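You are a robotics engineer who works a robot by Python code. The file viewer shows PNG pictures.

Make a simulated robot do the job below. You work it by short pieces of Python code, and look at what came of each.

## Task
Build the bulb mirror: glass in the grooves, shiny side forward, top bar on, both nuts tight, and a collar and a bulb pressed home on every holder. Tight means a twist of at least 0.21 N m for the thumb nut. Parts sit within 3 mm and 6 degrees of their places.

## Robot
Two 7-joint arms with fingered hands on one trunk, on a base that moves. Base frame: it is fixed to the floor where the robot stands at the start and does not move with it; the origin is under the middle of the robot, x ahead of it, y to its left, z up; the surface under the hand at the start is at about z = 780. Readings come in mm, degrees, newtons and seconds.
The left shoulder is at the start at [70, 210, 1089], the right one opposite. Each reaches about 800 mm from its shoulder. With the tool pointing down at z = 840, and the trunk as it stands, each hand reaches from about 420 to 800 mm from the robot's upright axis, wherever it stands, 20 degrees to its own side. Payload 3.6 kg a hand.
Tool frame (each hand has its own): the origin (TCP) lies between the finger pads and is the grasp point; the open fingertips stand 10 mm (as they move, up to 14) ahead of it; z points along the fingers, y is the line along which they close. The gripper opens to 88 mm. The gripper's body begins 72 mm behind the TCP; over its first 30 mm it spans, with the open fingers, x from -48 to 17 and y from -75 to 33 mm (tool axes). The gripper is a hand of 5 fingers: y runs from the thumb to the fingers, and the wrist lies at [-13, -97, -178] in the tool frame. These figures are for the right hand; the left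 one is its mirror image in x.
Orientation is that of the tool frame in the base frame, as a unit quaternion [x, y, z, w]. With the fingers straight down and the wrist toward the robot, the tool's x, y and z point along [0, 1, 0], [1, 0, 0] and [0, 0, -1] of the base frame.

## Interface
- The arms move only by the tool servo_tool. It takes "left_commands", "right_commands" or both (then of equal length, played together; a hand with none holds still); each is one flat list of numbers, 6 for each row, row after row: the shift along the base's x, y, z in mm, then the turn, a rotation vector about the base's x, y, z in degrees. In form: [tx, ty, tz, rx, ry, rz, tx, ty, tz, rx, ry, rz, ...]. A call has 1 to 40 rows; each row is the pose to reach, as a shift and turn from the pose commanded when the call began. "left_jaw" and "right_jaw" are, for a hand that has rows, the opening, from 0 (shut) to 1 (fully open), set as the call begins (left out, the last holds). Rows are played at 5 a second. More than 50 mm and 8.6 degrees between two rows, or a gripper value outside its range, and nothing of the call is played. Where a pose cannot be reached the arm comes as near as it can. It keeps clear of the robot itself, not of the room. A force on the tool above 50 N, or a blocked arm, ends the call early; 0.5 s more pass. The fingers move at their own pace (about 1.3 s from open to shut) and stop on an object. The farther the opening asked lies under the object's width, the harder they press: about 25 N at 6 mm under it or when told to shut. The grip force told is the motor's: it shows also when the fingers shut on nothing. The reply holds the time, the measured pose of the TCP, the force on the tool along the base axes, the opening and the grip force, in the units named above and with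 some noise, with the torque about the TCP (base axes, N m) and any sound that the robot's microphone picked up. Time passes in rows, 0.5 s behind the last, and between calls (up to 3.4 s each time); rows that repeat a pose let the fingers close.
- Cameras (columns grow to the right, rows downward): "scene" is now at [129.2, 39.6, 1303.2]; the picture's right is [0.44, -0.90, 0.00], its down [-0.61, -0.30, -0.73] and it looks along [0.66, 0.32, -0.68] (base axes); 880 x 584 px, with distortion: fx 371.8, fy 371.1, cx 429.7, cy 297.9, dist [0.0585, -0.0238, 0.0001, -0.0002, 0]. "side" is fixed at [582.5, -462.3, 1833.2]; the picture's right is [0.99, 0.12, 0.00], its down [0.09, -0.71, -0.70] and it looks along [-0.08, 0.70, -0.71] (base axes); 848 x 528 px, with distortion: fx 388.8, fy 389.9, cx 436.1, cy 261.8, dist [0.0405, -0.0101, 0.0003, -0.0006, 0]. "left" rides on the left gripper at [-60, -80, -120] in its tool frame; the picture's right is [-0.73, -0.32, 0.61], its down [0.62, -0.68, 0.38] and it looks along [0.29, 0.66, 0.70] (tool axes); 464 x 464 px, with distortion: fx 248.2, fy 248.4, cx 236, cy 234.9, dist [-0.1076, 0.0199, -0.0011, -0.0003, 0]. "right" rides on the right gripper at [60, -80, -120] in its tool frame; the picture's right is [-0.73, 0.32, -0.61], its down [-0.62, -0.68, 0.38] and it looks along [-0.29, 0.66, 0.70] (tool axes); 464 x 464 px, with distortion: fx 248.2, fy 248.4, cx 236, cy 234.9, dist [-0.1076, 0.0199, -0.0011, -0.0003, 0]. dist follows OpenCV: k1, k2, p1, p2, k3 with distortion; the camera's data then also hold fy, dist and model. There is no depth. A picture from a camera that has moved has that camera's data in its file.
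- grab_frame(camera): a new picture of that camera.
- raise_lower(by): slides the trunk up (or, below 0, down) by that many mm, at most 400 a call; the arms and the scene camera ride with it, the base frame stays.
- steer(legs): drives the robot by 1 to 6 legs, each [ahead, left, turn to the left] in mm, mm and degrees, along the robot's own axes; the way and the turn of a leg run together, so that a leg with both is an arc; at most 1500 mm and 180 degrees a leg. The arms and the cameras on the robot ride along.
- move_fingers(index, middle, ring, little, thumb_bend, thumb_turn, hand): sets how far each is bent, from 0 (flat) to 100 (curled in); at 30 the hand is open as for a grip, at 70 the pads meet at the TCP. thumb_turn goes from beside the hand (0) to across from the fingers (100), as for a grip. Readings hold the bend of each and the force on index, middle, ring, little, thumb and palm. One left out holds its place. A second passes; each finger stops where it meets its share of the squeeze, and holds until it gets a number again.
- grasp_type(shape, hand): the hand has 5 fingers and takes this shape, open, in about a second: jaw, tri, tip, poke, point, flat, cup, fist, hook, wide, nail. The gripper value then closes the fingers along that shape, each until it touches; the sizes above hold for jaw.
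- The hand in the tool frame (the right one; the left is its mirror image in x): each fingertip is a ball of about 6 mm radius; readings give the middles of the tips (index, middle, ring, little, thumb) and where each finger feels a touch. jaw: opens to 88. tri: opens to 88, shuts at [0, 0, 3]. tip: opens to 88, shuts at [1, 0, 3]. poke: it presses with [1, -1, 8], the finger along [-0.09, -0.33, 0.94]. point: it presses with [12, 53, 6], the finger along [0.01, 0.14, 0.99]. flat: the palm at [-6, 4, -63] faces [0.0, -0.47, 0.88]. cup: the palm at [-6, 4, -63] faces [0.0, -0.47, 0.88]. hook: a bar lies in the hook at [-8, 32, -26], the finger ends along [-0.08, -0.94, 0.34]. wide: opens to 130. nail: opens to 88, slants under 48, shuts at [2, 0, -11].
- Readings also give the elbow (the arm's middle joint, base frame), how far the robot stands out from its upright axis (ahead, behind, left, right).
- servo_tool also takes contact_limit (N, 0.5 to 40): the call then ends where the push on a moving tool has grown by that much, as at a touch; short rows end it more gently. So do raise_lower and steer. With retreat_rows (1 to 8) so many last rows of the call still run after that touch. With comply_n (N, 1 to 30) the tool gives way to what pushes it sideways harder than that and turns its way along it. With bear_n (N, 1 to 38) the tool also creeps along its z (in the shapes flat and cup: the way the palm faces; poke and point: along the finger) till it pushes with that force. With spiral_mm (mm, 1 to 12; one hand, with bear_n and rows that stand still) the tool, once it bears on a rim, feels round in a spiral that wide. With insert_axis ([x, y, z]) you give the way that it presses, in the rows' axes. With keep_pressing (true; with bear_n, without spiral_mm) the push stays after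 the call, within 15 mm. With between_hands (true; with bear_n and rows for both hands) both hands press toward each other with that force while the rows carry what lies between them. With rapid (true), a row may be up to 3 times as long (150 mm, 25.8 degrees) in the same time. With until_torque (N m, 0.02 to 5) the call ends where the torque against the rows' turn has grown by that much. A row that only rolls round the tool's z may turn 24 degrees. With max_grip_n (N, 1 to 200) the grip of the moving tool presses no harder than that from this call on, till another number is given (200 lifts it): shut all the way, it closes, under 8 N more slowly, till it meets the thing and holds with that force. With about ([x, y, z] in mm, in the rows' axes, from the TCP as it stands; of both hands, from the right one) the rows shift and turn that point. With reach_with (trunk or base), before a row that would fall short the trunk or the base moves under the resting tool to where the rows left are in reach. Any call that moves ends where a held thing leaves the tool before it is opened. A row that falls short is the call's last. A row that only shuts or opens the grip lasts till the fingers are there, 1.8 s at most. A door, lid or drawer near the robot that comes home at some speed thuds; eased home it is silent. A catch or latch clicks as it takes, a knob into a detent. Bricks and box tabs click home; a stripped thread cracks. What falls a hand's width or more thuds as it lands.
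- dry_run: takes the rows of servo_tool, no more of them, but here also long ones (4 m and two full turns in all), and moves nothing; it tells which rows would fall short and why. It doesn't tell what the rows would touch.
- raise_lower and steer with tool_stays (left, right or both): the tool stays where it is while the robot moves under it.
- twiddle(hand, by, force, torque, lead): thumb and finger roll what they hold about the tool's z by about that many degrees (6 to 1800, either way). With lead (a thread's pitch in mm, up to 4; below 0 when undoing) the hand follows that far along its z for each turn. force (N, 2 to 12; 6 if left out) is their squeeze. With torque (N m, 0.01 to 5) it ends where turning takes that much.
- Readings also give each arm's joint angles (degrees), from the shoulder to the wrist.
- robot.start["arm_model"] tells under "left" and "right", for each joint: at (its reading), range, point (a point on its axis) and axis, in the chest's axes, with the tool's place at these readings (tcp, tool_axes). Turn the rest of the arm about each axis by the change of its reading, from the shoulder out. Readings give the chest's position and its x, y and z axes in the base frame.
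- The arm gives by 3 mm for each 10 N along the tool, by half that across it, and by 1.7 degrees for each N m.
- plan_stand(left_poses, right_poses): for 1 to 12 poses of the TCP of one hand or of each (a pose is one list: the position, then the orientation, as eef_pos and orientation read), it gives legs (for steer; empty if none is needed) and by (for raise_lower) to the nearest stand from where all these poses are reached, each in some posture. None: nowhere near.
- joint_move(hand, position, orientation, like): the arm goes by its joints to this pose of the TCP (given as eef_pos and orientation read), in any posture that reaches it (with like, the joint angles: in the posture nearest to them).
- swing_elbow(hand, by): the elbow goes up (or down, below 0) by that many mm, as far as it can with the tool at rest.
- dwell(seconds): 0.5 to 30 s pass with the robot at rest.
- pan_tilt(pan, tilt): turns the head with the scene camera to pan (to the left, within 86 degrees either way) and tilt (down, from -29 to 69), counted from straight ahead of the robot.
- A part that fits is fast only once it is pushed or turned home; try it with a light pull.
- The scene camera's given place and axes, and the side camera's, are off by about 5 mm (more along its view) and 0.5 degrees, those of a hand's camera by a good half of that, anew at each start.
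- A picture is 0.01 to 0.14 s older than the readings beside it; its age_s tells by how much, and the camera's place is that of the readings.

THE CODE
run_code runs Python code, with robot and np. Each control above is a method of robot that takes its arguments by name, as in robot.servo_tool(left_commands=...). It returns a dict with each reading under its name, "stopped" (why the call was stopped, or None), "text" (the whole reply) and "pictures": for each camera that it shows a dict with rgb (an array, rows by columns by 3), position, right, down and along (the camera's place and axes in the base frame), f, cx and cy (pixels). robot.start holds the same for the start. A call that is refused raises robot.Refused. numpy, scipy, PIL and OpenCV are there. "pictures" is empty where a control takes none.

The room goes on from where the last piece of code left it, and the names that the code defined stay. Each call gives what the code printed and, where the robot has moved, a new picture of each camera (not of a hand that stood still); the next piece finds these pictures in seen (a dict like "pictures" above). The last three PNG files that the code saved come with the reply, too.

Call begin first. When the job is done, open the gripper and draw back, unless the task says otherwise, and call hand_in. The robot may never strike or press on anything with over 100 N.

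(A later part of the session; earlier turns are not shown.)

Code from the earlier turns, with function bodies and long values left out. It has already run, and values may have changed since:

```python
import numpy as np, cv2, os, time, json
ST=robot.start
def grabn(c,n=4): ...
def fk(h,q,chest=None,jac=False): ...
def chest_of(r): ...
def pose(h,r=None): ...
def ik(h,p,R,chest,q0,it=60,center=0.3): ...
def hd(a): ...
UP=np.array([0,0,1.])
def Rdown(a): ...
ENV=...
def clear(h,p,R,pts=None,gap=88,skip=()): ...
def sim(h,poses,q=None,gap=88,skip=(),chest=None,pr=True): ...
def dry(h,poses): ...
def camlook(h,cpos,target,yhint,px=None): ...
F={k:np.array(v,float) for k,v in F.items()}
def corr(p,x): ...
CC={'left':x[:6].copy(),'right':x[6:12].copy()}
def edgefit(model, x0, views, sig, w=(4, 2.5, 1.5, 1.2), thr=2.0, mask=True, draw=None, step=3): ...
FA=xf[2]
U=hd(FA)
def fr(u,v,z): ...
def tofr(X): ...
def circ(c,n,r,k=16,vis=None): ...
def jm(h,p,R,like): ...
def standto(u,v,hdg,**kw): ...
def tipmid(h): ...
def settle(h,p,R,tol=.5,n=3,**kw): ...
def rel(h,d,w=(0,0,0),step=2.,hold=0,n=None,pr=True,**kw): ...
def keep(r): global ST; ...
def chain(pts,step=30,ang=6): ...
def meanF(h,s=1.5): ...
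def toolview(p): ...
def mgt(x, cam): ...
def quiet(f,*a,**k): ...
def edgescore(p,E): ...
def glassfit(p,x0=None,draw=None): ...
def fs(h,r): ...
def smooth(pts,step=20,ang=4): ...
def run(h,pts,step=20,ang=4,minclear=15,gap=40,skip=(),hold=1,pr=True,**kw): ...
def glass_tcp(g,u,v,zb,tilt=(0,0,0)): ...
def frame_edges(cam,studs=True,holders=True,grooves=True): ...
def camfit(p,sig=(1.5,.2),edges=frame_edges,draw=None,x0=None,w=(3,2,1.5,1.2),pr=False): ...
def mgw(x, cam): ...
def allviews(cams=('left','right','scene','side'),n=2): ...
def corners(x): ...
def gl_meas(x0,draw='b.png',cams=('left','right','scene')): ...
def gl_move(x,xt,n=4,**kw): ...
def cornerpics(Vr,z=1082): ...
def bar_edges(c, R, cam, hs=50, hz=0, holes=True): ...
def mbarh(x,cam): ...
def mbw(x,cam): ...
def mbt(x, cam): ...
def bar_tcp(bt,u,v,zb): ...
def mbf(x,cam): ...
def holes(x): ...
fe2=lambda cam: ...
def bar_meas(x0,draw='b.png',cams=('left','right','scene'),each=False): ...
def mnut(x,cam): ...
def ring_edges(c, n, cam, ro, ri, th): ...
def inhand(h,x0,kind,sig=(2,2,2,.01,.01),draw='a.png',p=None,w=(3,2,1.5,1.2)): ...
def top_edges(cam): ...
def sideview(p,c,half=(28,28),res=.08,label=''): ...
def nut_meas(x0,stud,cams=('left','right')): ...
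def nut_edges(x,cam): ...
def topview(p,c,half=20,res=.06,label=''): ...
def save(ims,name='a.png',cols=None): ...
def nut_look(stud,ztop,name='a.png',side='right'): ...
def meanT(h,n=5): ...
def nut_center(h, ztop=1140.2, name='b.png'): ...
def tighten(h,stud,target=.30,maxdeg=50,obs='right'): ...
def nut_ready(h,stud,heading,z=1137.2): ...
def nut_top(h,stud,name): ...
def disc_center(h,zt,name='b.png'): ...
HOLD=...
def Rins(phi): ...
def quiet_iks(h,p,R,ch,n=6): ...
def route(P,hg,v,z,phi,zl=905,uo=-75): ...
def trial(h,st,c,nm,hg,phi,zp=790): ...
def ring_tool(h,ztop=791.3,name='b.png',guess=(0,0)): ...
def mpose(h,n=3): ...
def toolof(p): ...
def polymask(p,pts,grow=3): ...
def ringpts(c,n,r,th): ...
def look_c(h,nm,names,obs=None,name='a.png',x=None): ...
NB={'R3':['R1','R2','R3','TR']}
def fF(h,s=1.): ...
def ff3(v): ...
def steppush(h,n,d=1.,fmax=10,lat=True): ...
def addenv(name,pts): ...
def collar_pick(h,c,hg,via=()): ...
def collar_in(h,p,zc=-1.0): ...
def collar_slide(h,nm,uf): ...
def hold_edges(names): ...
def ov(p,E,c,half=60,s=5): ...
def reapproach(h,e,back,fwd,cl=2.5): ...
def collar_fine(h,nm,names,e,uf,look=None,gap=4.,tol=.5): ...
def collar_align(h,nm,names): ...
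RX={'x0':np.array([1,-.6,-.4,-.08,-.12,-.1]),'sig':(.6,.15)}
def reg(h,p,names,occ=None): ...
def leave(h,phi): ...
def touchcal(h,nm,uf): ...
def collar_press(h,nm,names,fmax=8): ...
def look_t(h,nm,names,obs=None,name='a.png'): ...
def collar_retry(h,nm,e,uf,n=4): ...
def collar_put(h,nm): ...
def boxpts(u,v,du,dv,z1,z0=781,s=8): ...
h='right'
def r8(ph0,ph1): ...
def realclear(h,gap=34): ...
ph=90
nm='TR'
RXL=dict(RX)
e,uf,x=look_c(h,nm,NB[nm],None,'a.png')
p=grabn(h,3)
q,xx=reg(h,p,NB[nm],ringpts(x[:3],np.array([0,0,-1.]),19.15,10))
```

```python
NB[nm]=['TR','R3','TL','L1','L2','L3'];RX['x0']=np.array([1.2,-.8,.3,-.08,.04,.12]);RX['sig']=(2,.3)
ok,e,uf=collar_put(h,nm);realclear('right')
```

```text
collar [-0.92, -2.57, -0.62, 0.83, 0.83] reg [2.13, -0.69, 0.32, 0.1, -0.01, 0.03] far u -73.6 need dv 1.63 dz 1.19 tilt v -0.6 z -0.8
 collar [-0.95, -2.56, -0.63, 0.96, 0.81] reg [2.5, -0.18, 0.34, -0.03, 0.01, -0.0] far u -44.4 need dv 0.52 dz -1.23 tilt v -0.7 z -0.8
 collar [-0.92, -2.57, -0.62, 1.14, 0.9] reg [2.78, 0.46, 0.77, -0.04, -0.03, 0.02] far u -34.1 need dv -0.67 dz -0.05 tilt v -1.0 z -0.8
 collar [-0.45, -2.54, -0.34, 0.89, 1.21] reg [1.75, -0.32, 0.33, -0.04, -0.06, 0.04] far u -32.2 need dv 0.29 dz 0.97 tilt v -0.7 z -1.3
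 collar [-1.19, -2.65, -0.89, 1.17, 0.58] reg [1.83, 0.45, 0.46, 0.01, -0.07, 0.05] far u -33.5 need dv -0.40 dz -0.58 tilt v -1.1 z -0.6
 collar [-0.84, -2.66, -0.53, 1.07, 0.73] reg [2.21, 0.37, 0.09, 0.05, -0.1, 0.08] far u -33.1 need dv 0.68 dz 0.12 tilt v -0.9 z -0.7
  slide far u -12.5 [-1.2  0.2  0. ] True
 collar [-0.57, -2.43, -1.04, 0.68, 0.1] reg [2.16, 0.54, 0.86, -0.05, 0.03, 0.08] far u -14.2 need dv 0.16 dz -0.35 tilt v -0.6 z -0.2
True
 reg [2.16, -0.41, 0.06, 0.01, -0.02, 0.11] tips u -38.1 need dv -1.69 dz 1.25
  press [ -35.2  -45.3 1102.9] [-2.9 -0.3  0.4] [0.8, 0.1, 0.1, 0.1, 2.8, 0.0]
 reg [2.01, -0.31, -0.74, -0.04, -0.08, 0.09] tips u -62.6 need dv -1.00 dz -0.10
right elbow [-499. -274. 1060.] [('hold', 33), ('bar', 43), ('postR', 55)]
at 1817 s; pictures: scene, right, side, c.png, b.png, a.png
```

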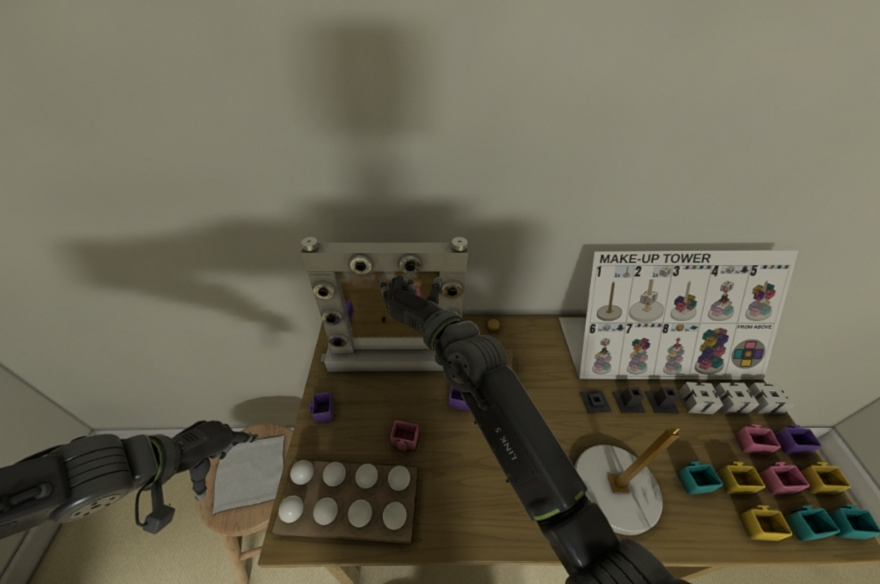

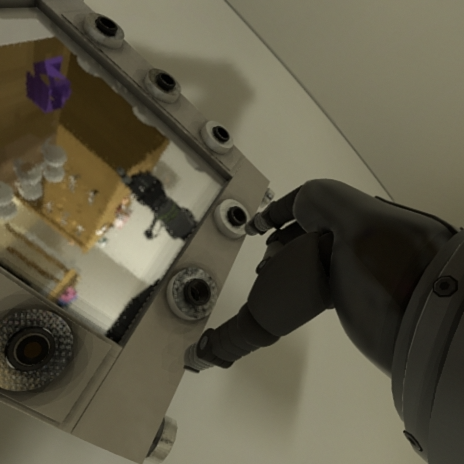

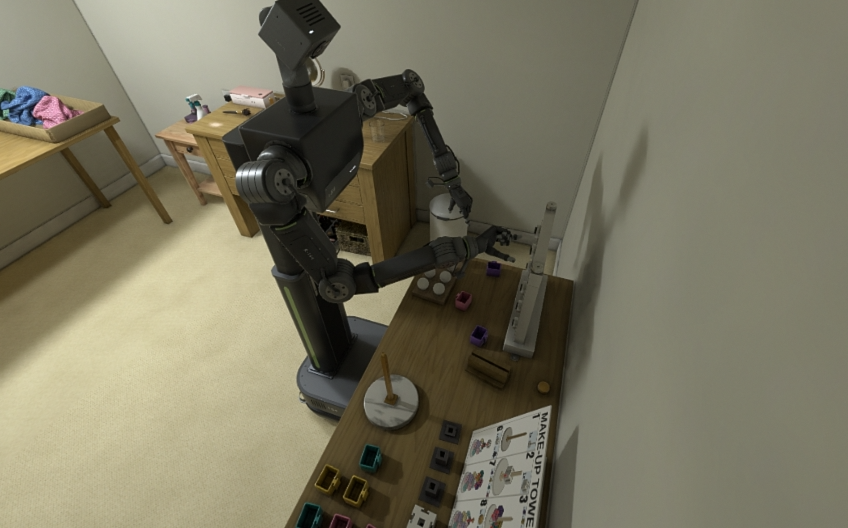

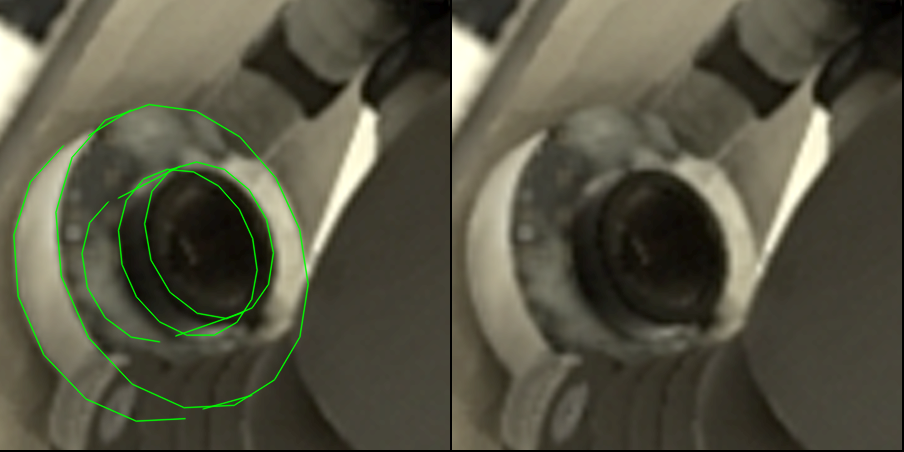

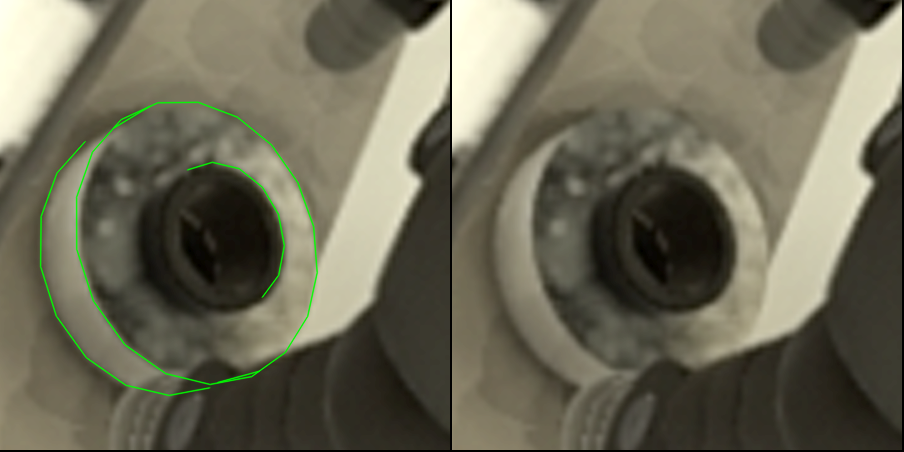

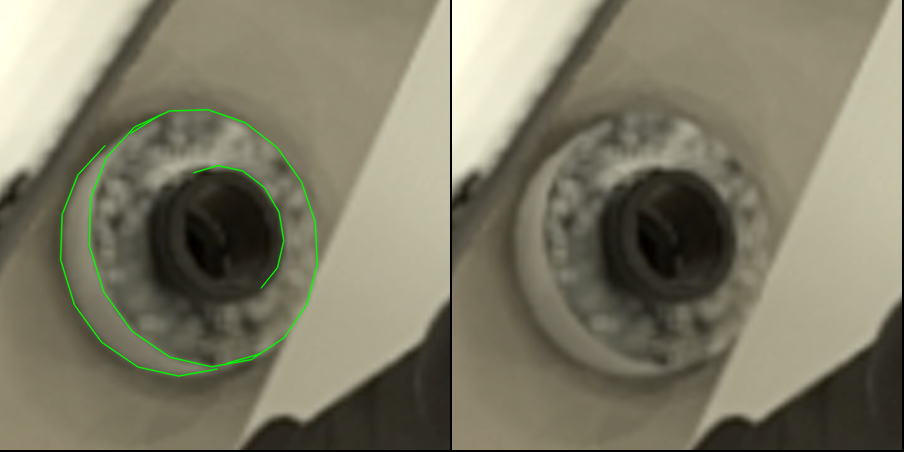

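```python
RX.update(RXL)
keep(robot.grasp_type(shape='fist',hand='right'))
run('right',[(fr(-130,-60,1115),Rins(90)),(fr(-150,-200,1200),Rins(90))],step=25,ang=5,gap=0);realclear('right',0)
def jsim(h,q1,ch=None,gap=0):
    q0=np.array(ST[h+'_joint angles'],float);ch=ch or chest_of(ST);mn={};tr=[]
    for t in np.linspace(0,1,25):
        q=q0+(np.array(q1)-q0)*t;p,R,pts=fk(h,q,ch)[:3];tr.append(tofr(p))
        for k,x in clear(h,p,R,pts,gap).items(): mn[k]=min(mn.get(k,1e9),x)
    tr=np.array(tr);print([(k,round(x)) for k,x in sorted(mn.items(),key=lambda kv:kv[1])[:3]],tr.min(0).round(),tr.max(0).round())
cpo,Ro=camlook('right',fr(-200,-380,1290),fr(-125,-185,1226),U)
q1,e,pts=ik('right',cpo,Ro,chest_of(ST),[85,45,-120,85,25,35,135]);print(tofr(cpo),q1.round(),e);jsim('right',q1)
```

```text
sim err 0 margin 16 [('hold', 38), ('bar', 47), ('glass', 63)] q [   3.   15.   -6.  128. -132.   42.   68.] elb [ 153.  124. 1054.]
  err 2.1
t=1824 stop=None
 R p=[ 590.5  200.4 1199.8] y=[0.203, 0.979, 0.003] z=[0.979, -0.203, -0.0] F=[0.6, 0.2, 0.6] T=[-0.03, 0.02, -0.03] gap=0.0 gf=0.0 ff=[0.0, 0.0, 0.0, 0.0, 0.0, 0.1]
    q=[4, 21, -10, 129, -134, 37, 75] elb=[148, 92, 1062]
right elbow [-562. -398. 1062.] [('pole', 126), ('nuts', 146), ('bar', 151)]
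[-152.  -269.4 1190.4] [  96.   66. -117.   93.    3.   36.  157.] 2.1227609227177023e-13
[('pole', 90), ('nuts', 136), ('bar', 136)] [-252. -269. 1131.] [-152.  -43. 1203.]
at 1824 s; pictures: scene, right, side
```

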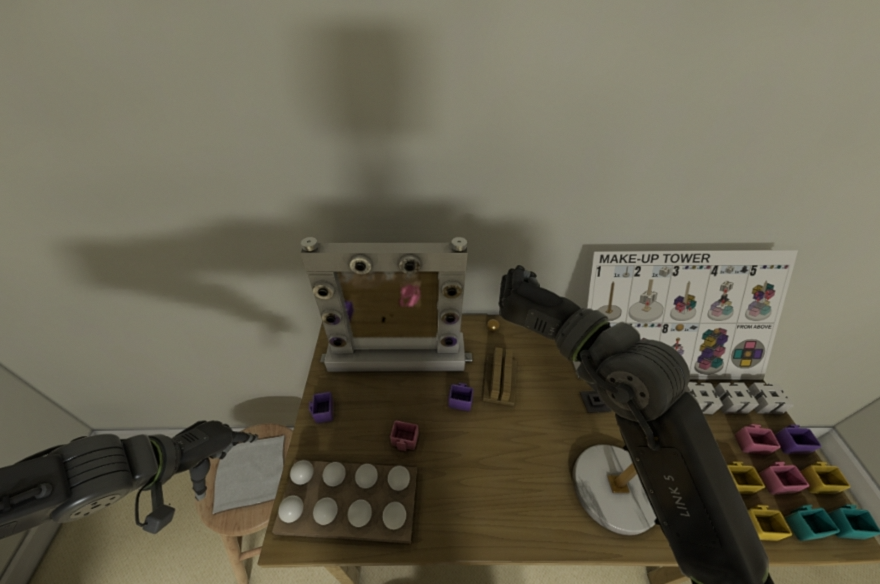

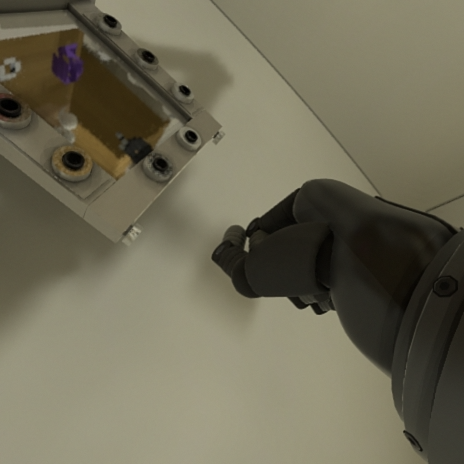

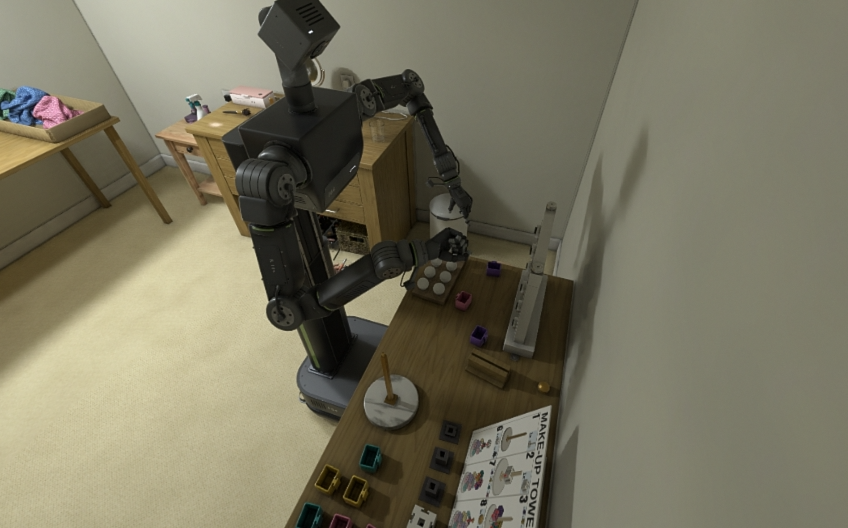

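```python
jm('right',cpo,Ro,q1);realclear('right',0)
standto(-660,-215,0);keep(robot.pan_tilt(pan=12,tilt=46));realclear('right',0);realclear('left',88)
def sph_edges(c,r,cam,k=24):
    w=cam-c;d=np.linalg.norm(w);n=w/d;return circ(c+n*r*r/d,n,r*np.sqrt(1-r*r/d/d),k)
pl=corr(grabn('left',4),CC['left'])
BN=['bf0','bf1','bf2','bf3','bb0','bb1','bb2','bb3']
save([ov(pl,sum([sph_edges(F[b],19.8,pl['position']) for b in BN],[]),np.mean([F[b] for b in BN],0),150,4)],'a.png')
```

```text
t=1828 stop=None
 R p=[ 575.9  135.3 1190.3] y=[0.997, 0.013, -0.073] z=[-0.034, 0.952, -0.303] F=[0.1, -0.5, -0.6] T=[0.0, -0.01, 0.02] gap=0.0 gf=0.1 ff=[0.0, 0.0, 0.0, 0.1, 0.0, 0.0]
    q=[92, 66, -114, 94, 1, 36, 158] elb=[213, -84, 1348]
right elbow [-463. -557. 1348.] [('pole', 173), ('nuts', 176), ('bar', 178)]
stop None
stand [-662.1 -209.1 1353.5] hdg 0.2
right elbow [-442. -693. 1350.] [('pole', 199), ('poster', 213), ('wall', 228)]
left elbow [-554.  297. 1293.] [('tray', 76), ('boxes', 128), ('table', 140)]
at 1830 s; pictures: scene, right, left, side, a.png
```

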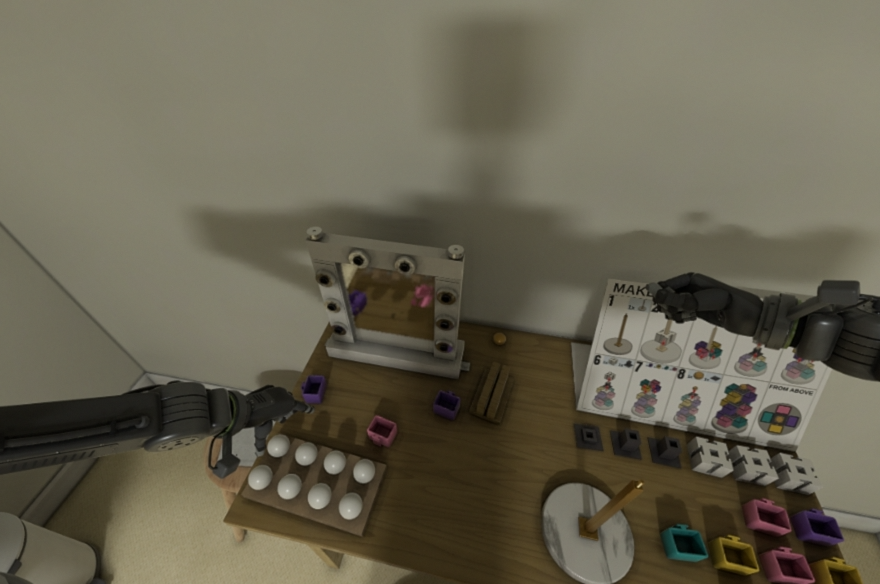

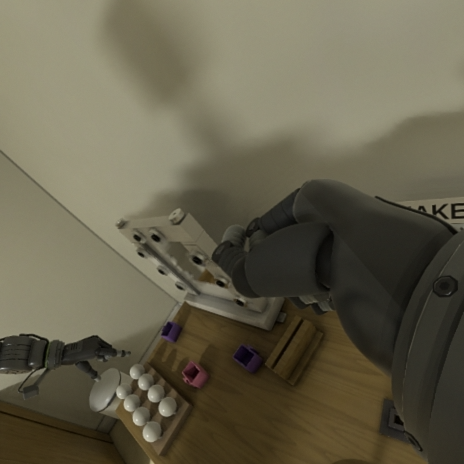

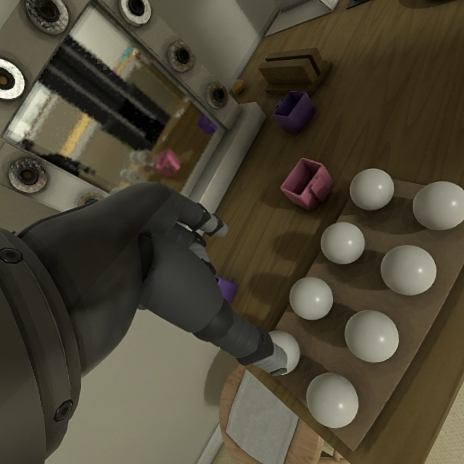

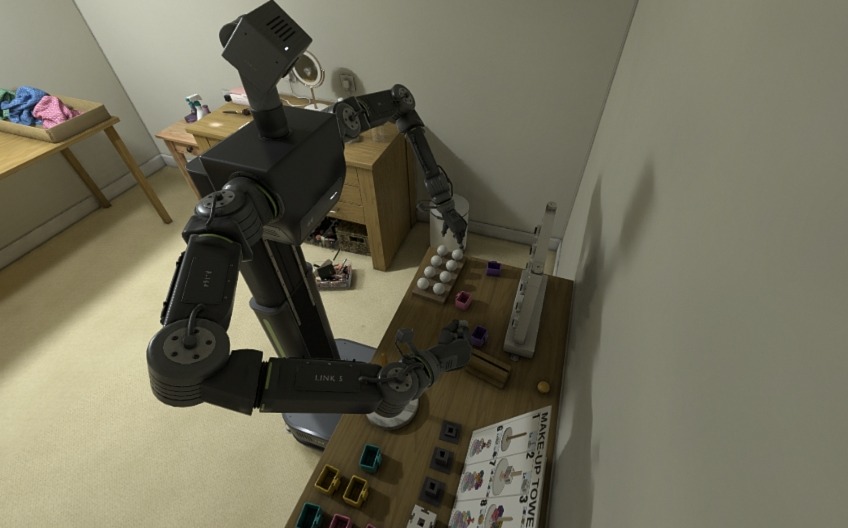

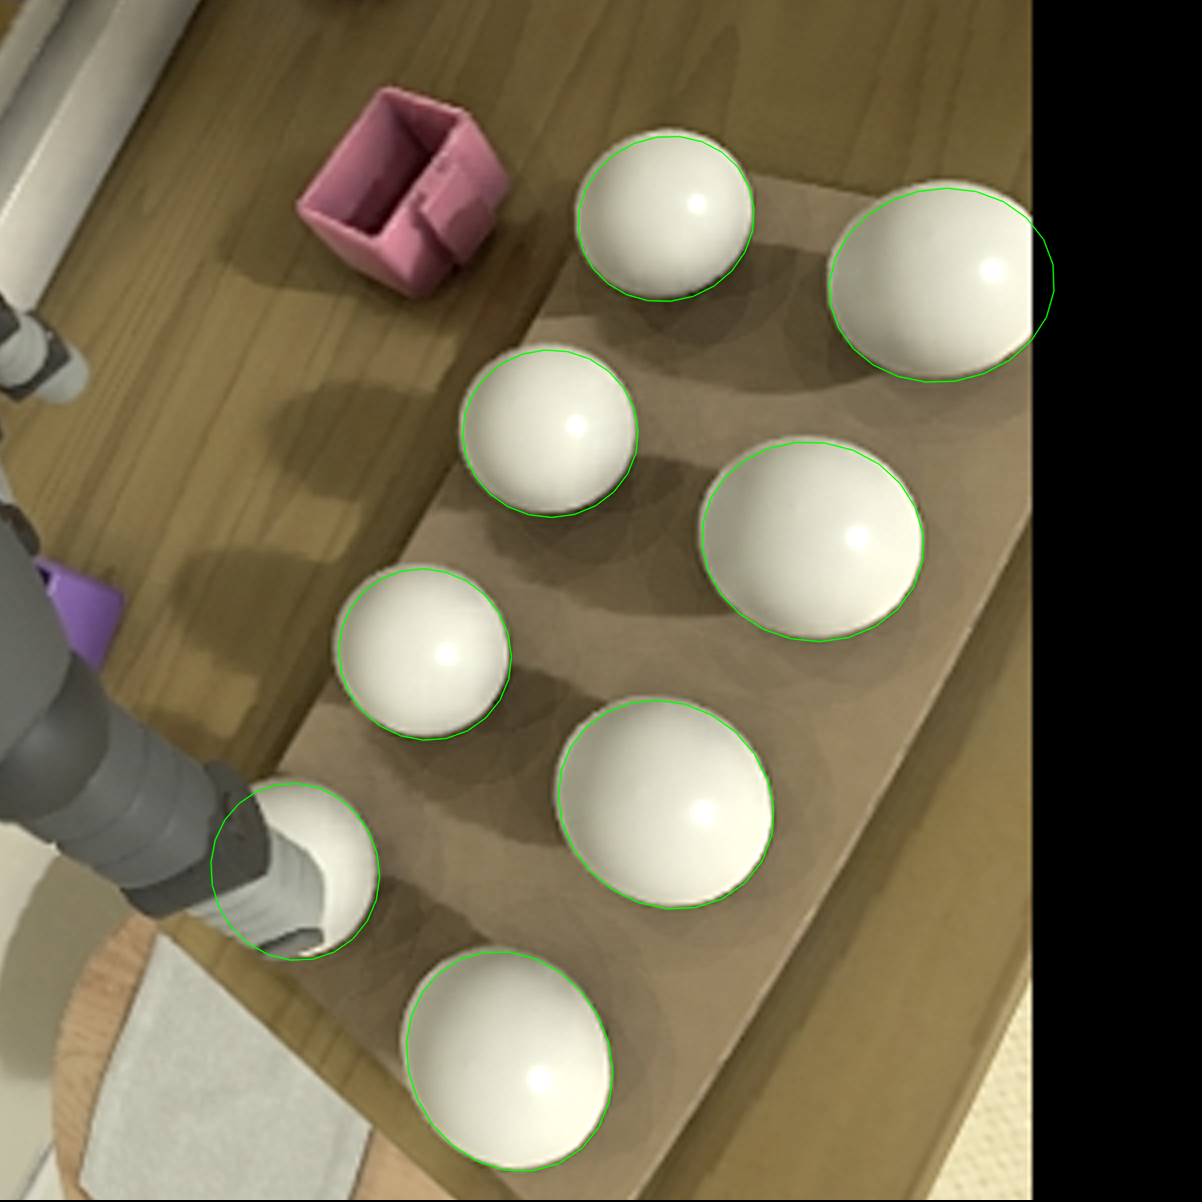

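```python
RB=20.0
def sph_tool(h,x0,p=None,sig=(3,3,3),w=(4,2.5,1.5,1.2),name=None):
    q=toolview(p or grabn(h,3));q['mask']=np.zeros((464,464),np.uint8)
    x,s=quiet(edgefit,lambda x,cam: sph_edges(np.array(x),RB,cam),x0,[q],sig,w=w,step=2,thr=1.5)
    if name: save([ov(q,sph_edges(x,RB,q['position']),x,50,5),ov(q,[],x,50,5)],name)
    return x
h='left';hg=-45;Rd=Rdown(FA+hg);B=F['bb0'].copy()
ENV['tray0']=ENV['tray'];tray0=ENV.pop('tray0')
def spherepts(c,r=20): return np.array([c+r*np.array([np.cos(a)*np.cos(b),np.sin(a)*np.cos(b),np.sin(b)]) for b in np.radians([-30,0,25,50,75]) for a in np.radians(np.arange(0,360,20))])
def settray(left): ENV['tray']=np.vstack([boxpts(-320,70,72,125,800,s=8)]+[spherepts(F[b]) for b in left])
LEFTB=[b for b in BN];settray(LEFTB)
run(h,[(B+UP*90,Rd),(B+UP*38,Rd)],gap=54,left_jaw=.62,minclear=5)
p0,R0=pose(h);x=sph_tool(h,R0.T@(B-p0),name='a.png');print(x,tofr(p0+R0@x))
```

```text
sim err 0 margin 26 [('tray', 22), ('boxes', 58), ('table', 74)] q [ 25.  60. -75. 108.  30. -26.  22.] elb [ 329.  713. 1196.]
  err 0.5
t=1833 stop=None
 L p=[485.1 405.  863.3] y=[0.55, -0.835, 0.0] z=[0.0, 0.0, -1.0] F=[0.7, 0.2, 0.3] T=[-0.03, 0.01, 0.03] gap=55.7 gf=0.0 ff=[0.0, 0.0, 0.1, 0.0, 0.0, 0.0]
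    q=[27, 60, -77, 109, 28, -26, 25] elb=[336, 713, 1199]
[-1.  -0.7 38.4] [-297.9  -22.9  824.9]
at 1833 s; pictures: scene, left, side, a.png
```

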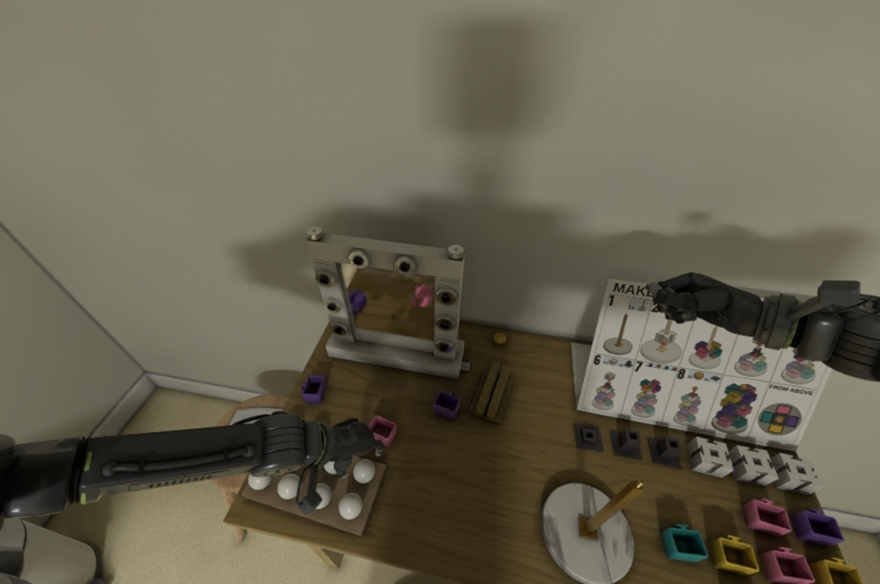

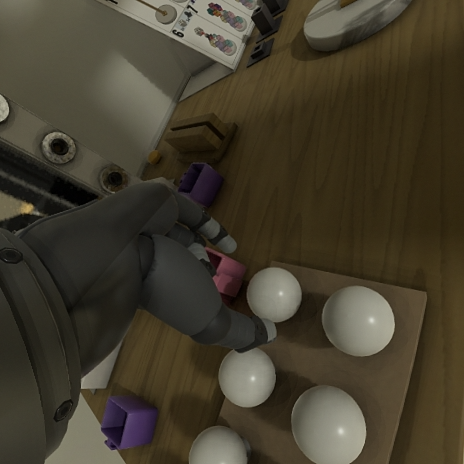

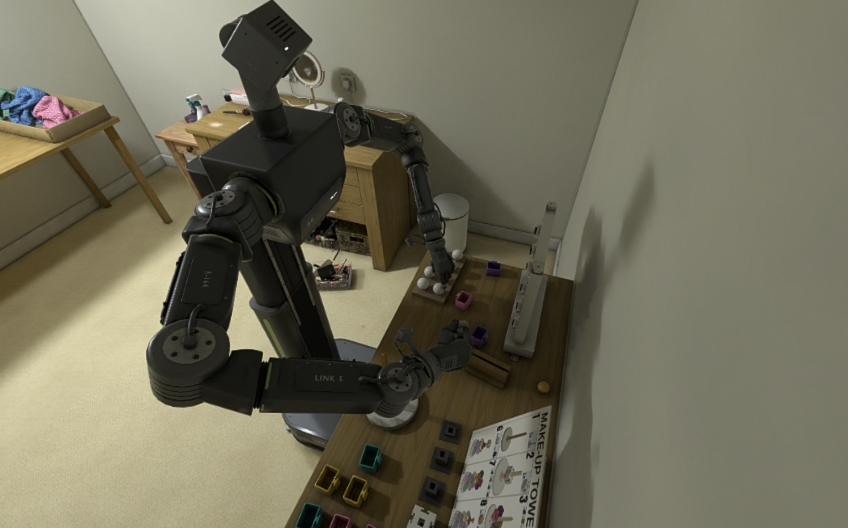

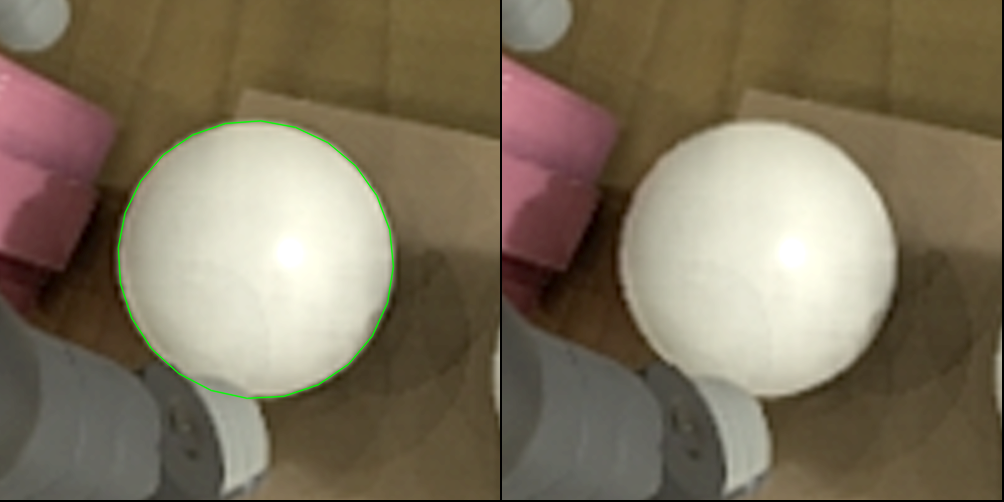

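```python
tgt=np.array([0,-.8,2.8])
rel(h,R0@(x-tgt),step=5,hold=2,contact_limit=2,pr=False)
x=sph_tool(h,tgt,name='b.png');print(x)
if np.linalg.norm(x-tgt)>.8 and np.linalg.norm(x-tgt)<4: rel(h,R0@(x-tgt),n=1,hold=2,pr=False);x=sph_tool(h,tgt,name='b.png');print(x)
r=rel(h,[0,0,0],n=1,hold=7,left_jaw=0,max_grip_n=9);fs(h,r)
x=sph_tool(h,x);print(x)
r=rel(h,[0,0,30],step=2,hold=1,contact_limit=4);fs(h,r)
x=sph_tool(h,x,name='a.png');print(x)
```

```text
[-0.2  0.7  2.8]
[-0.2 -1.3  3.1]
t=1839 stop=None
 L p=[487.4 403.4 829.1] y=[0.55, -0.835, 0.0] z=[0.0, 0.0, -1.0] F=[-0.3, 0.2, -0.6] T=[-0.02, -0.01, -0.01] gap=34.2 gf=8.6 ff=[8.9, 0.0, 0.1, 0.0, 8.9, 0.1]
    q=[25, 56, -77, 102, 26, -22, 24] elb=[331, 702, 1179]
1838.7 tips [[-0.3, 21.8, 2.8], [6.5, -2.4, -49.0], [0.1, -24.7, 2.5]] ff [8.9, 0.0, 0.1, 0.0, 8.9, 0.1] gf 8.6 [55.0, 100.0, 100.0, 100.0, 55.0, 100.0] tip
[ 0.2 -0.6  3.3]
t=1842 stop=None
 L p=[486.4 402.7 857.5] y=[0.55, -0.835, 0.0] z=[0.0, 0.0, -1.0] F=[-0.6, 0.0, -0.6] T=[0.01, 0.01, -0.01] gap=34.2 gf=9.1 ff=[8.9, 0.0, 0.0, 0.1, 8.9, 0.0]
    q=[26, 59, -77, 108, 27, -26, 24] elb=[333, 713, 1195]
1842.1 tips [[-0.3, 21.8, 2.8], [6.5, -2.4, -49.0], [0.1, -24.7, 2.5]] ff [8.9, 0.0, 0.0, 0.1, 8.9, 0.0] gf 9.1 [55.0, 100.0, 100.0, 100.0, 55.0, 100.0] tip
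[0.9 1.1 5.6]
at 1842 s; pictures: scene, left, side, b.png, a.png
```

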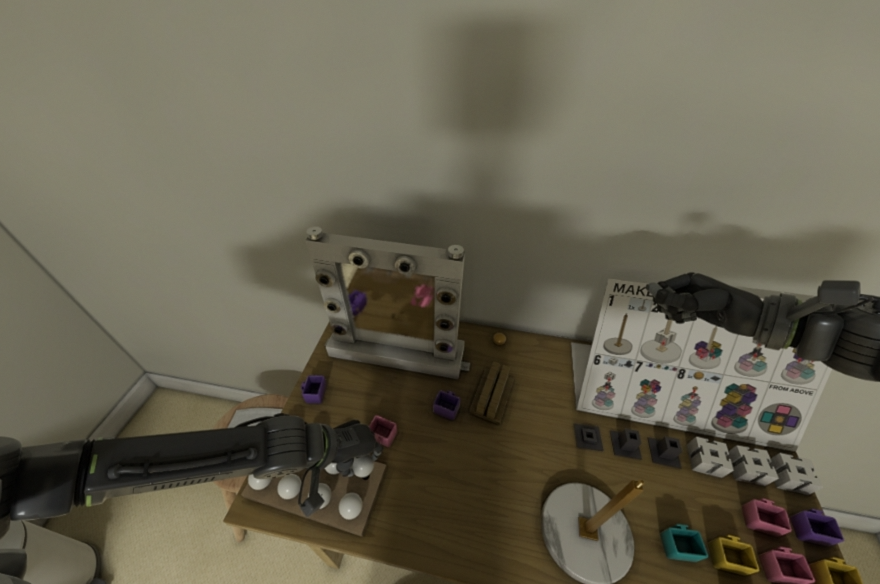

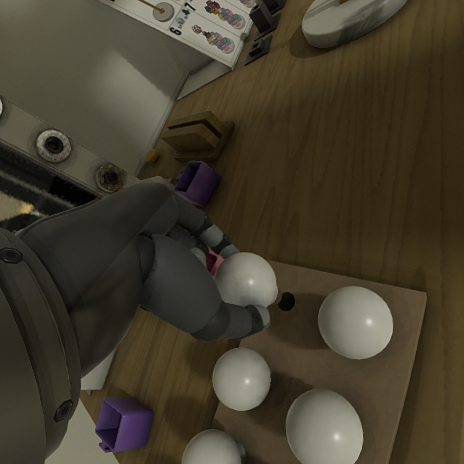

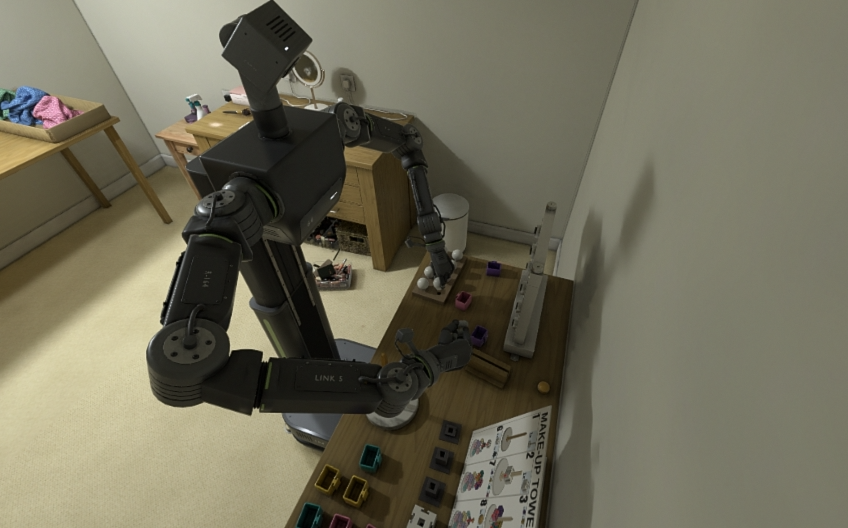

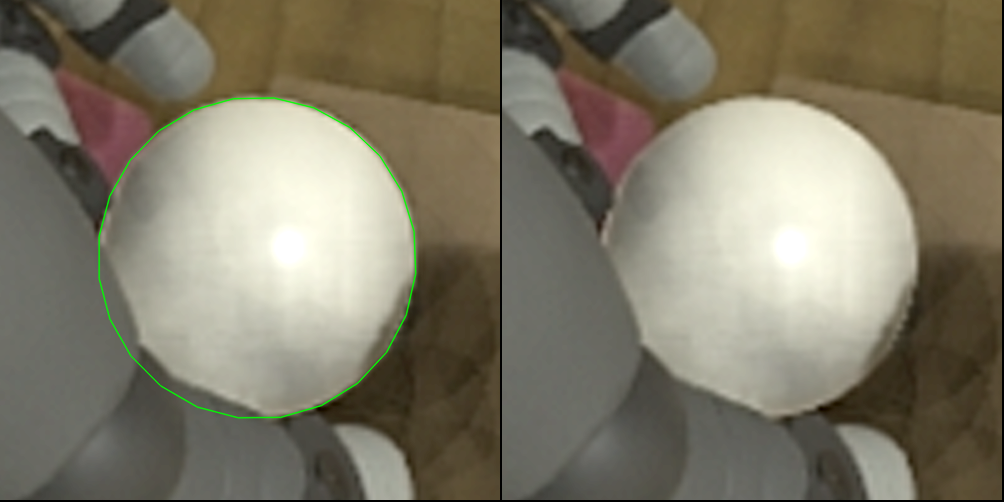

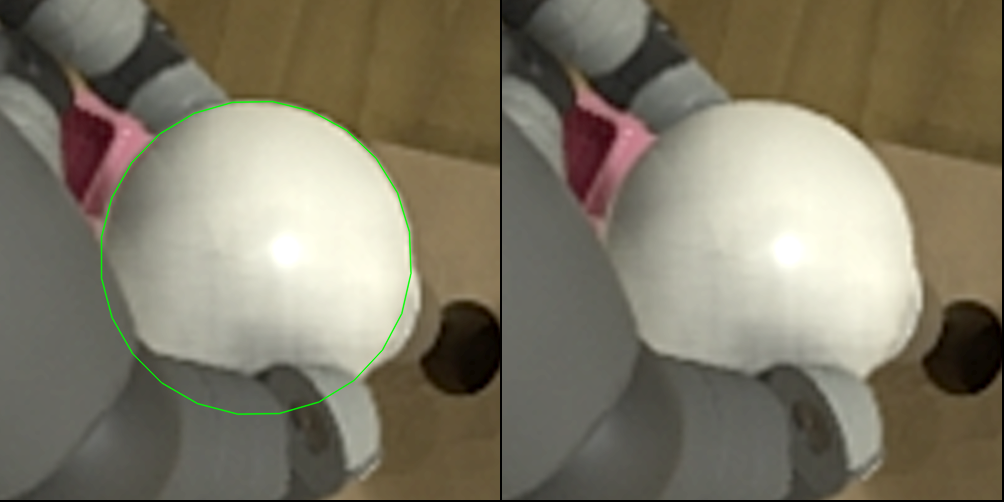

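```python
LEFTB.remove('bb0');settray(LEFTB)
nm='R3';v,z=HOLD[nm]
Ri=Rins(-50)
run(h,[(B*[1,1,0]+UP*920,Rd),(fr(-170,-60,980),Ri),(fr(-135,v,z),Ri),(fr(-110,v,z),Ri)],step=22,ang=4,gap=36);fs(h,ST)
cp,R=camlook('right',fr(-95,-315,1100),fr(-50,-125,1041),U)
run('right',[(cp,R)],gap=0,minclear=25);realclear('right',0)
pl=grabn('left',4);x=sph_tool(h,[0,-1,3],pl,sig=(2,2,.1),name='b.png');print(x)
NB['R3']=['R1','R2','R3','TR']
ql,xx=reg(h,pl,NB['R3'],spherepts(x,21));pt,Rt=toolof(ql);print(xx.round(2))
qr,xx=camfit(corr(grabn('right',4),CC['right']),(4,.3),edges=hold_edges(['R3','TR','TL','L3','L2']),pr=True)
c=pt+Rt@x;print(tofr(c))
save([ov(qr,sph_edges(c,RB,qr['position'])+hold_edges(['R3','TR','TL','L3'])(qr['position']),c+U*35,90,5),sideview(qr,c+U*15,(42,28),.08)],'a.png')
```

```text
sim err 0 margin 22 [('tray', 31), ('boxes', 62), ('hold', 71)] q [ 43.  44. -79. 109. -14. -36. -49.] elb [ 400.  639. 1182.]
  err 1.8
t=1852 stop=None
 L p=[ 648.1  267.2 1040. ] y=[-0.161, -0.744, -0.648] z=[0.978, -0.208, -0.005] F=[-0.1, 0.0, 0.4] T=[-0.02, 0.0, -0.03] gap=33.7 gf=8.8 ff=[8.4, 0.0, 0.0, 0.0, 8.3, 0.0]
    q=[54, 45, -92, 110, -18, -39, -36] elb=[426, 639, 1209]
1852.0 tips [[-0.3, 21.8, 2.8], [6.5, -2.4, -49.0], [1.0, -25.0, 3.0]] ff [8.4, 0.0, 0.0, 0.0, 8.3, 0.0] gf 8.8 [55.0, 100.0, 100.0, 100.0, 55.0, 100.0] tip
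  sim err 0 margin 15 [('postR', 53), ('hold', 60), ('pole', 81)] q [  64.   14. -107.   37.   13.   46.  143.] elb [ 368.  -30. 1211.]
  err 2.5
t=1856 stop=None
 R p=[674.9 187.  999. ] y=[0.986, 0.135, -0.101] z=[-0.158, 0.949, -0.273] F=[-0.3, 0.0, -0.3] T=[0.01, 0.0, 0.0] gap=0.0 gf=0.1 ff=[0.0, 0.1, 0.0, 0.0, 0.0, 0.0]
    q=[63, 16, -104, 39, 10, 44, 143] elb=[364, -34, 1207]
right elbow [-325. -477. 1207.] [('postR', 53), ('hold', 59), ('pole', 79)]
[-0.3 -1.1  3. ]
[ 1.7 -0.7 -0.3 -0.1 -0.  -0.1]
  cam right edgefit n [147] med 0.37 x [-0.56, -0.4, 1.63, -0.06, -0.39, -0.07]
[-104.  -123.9 1041.6]
at 1856 s; pictures: scene, right, left, side, b.png, a.png
```

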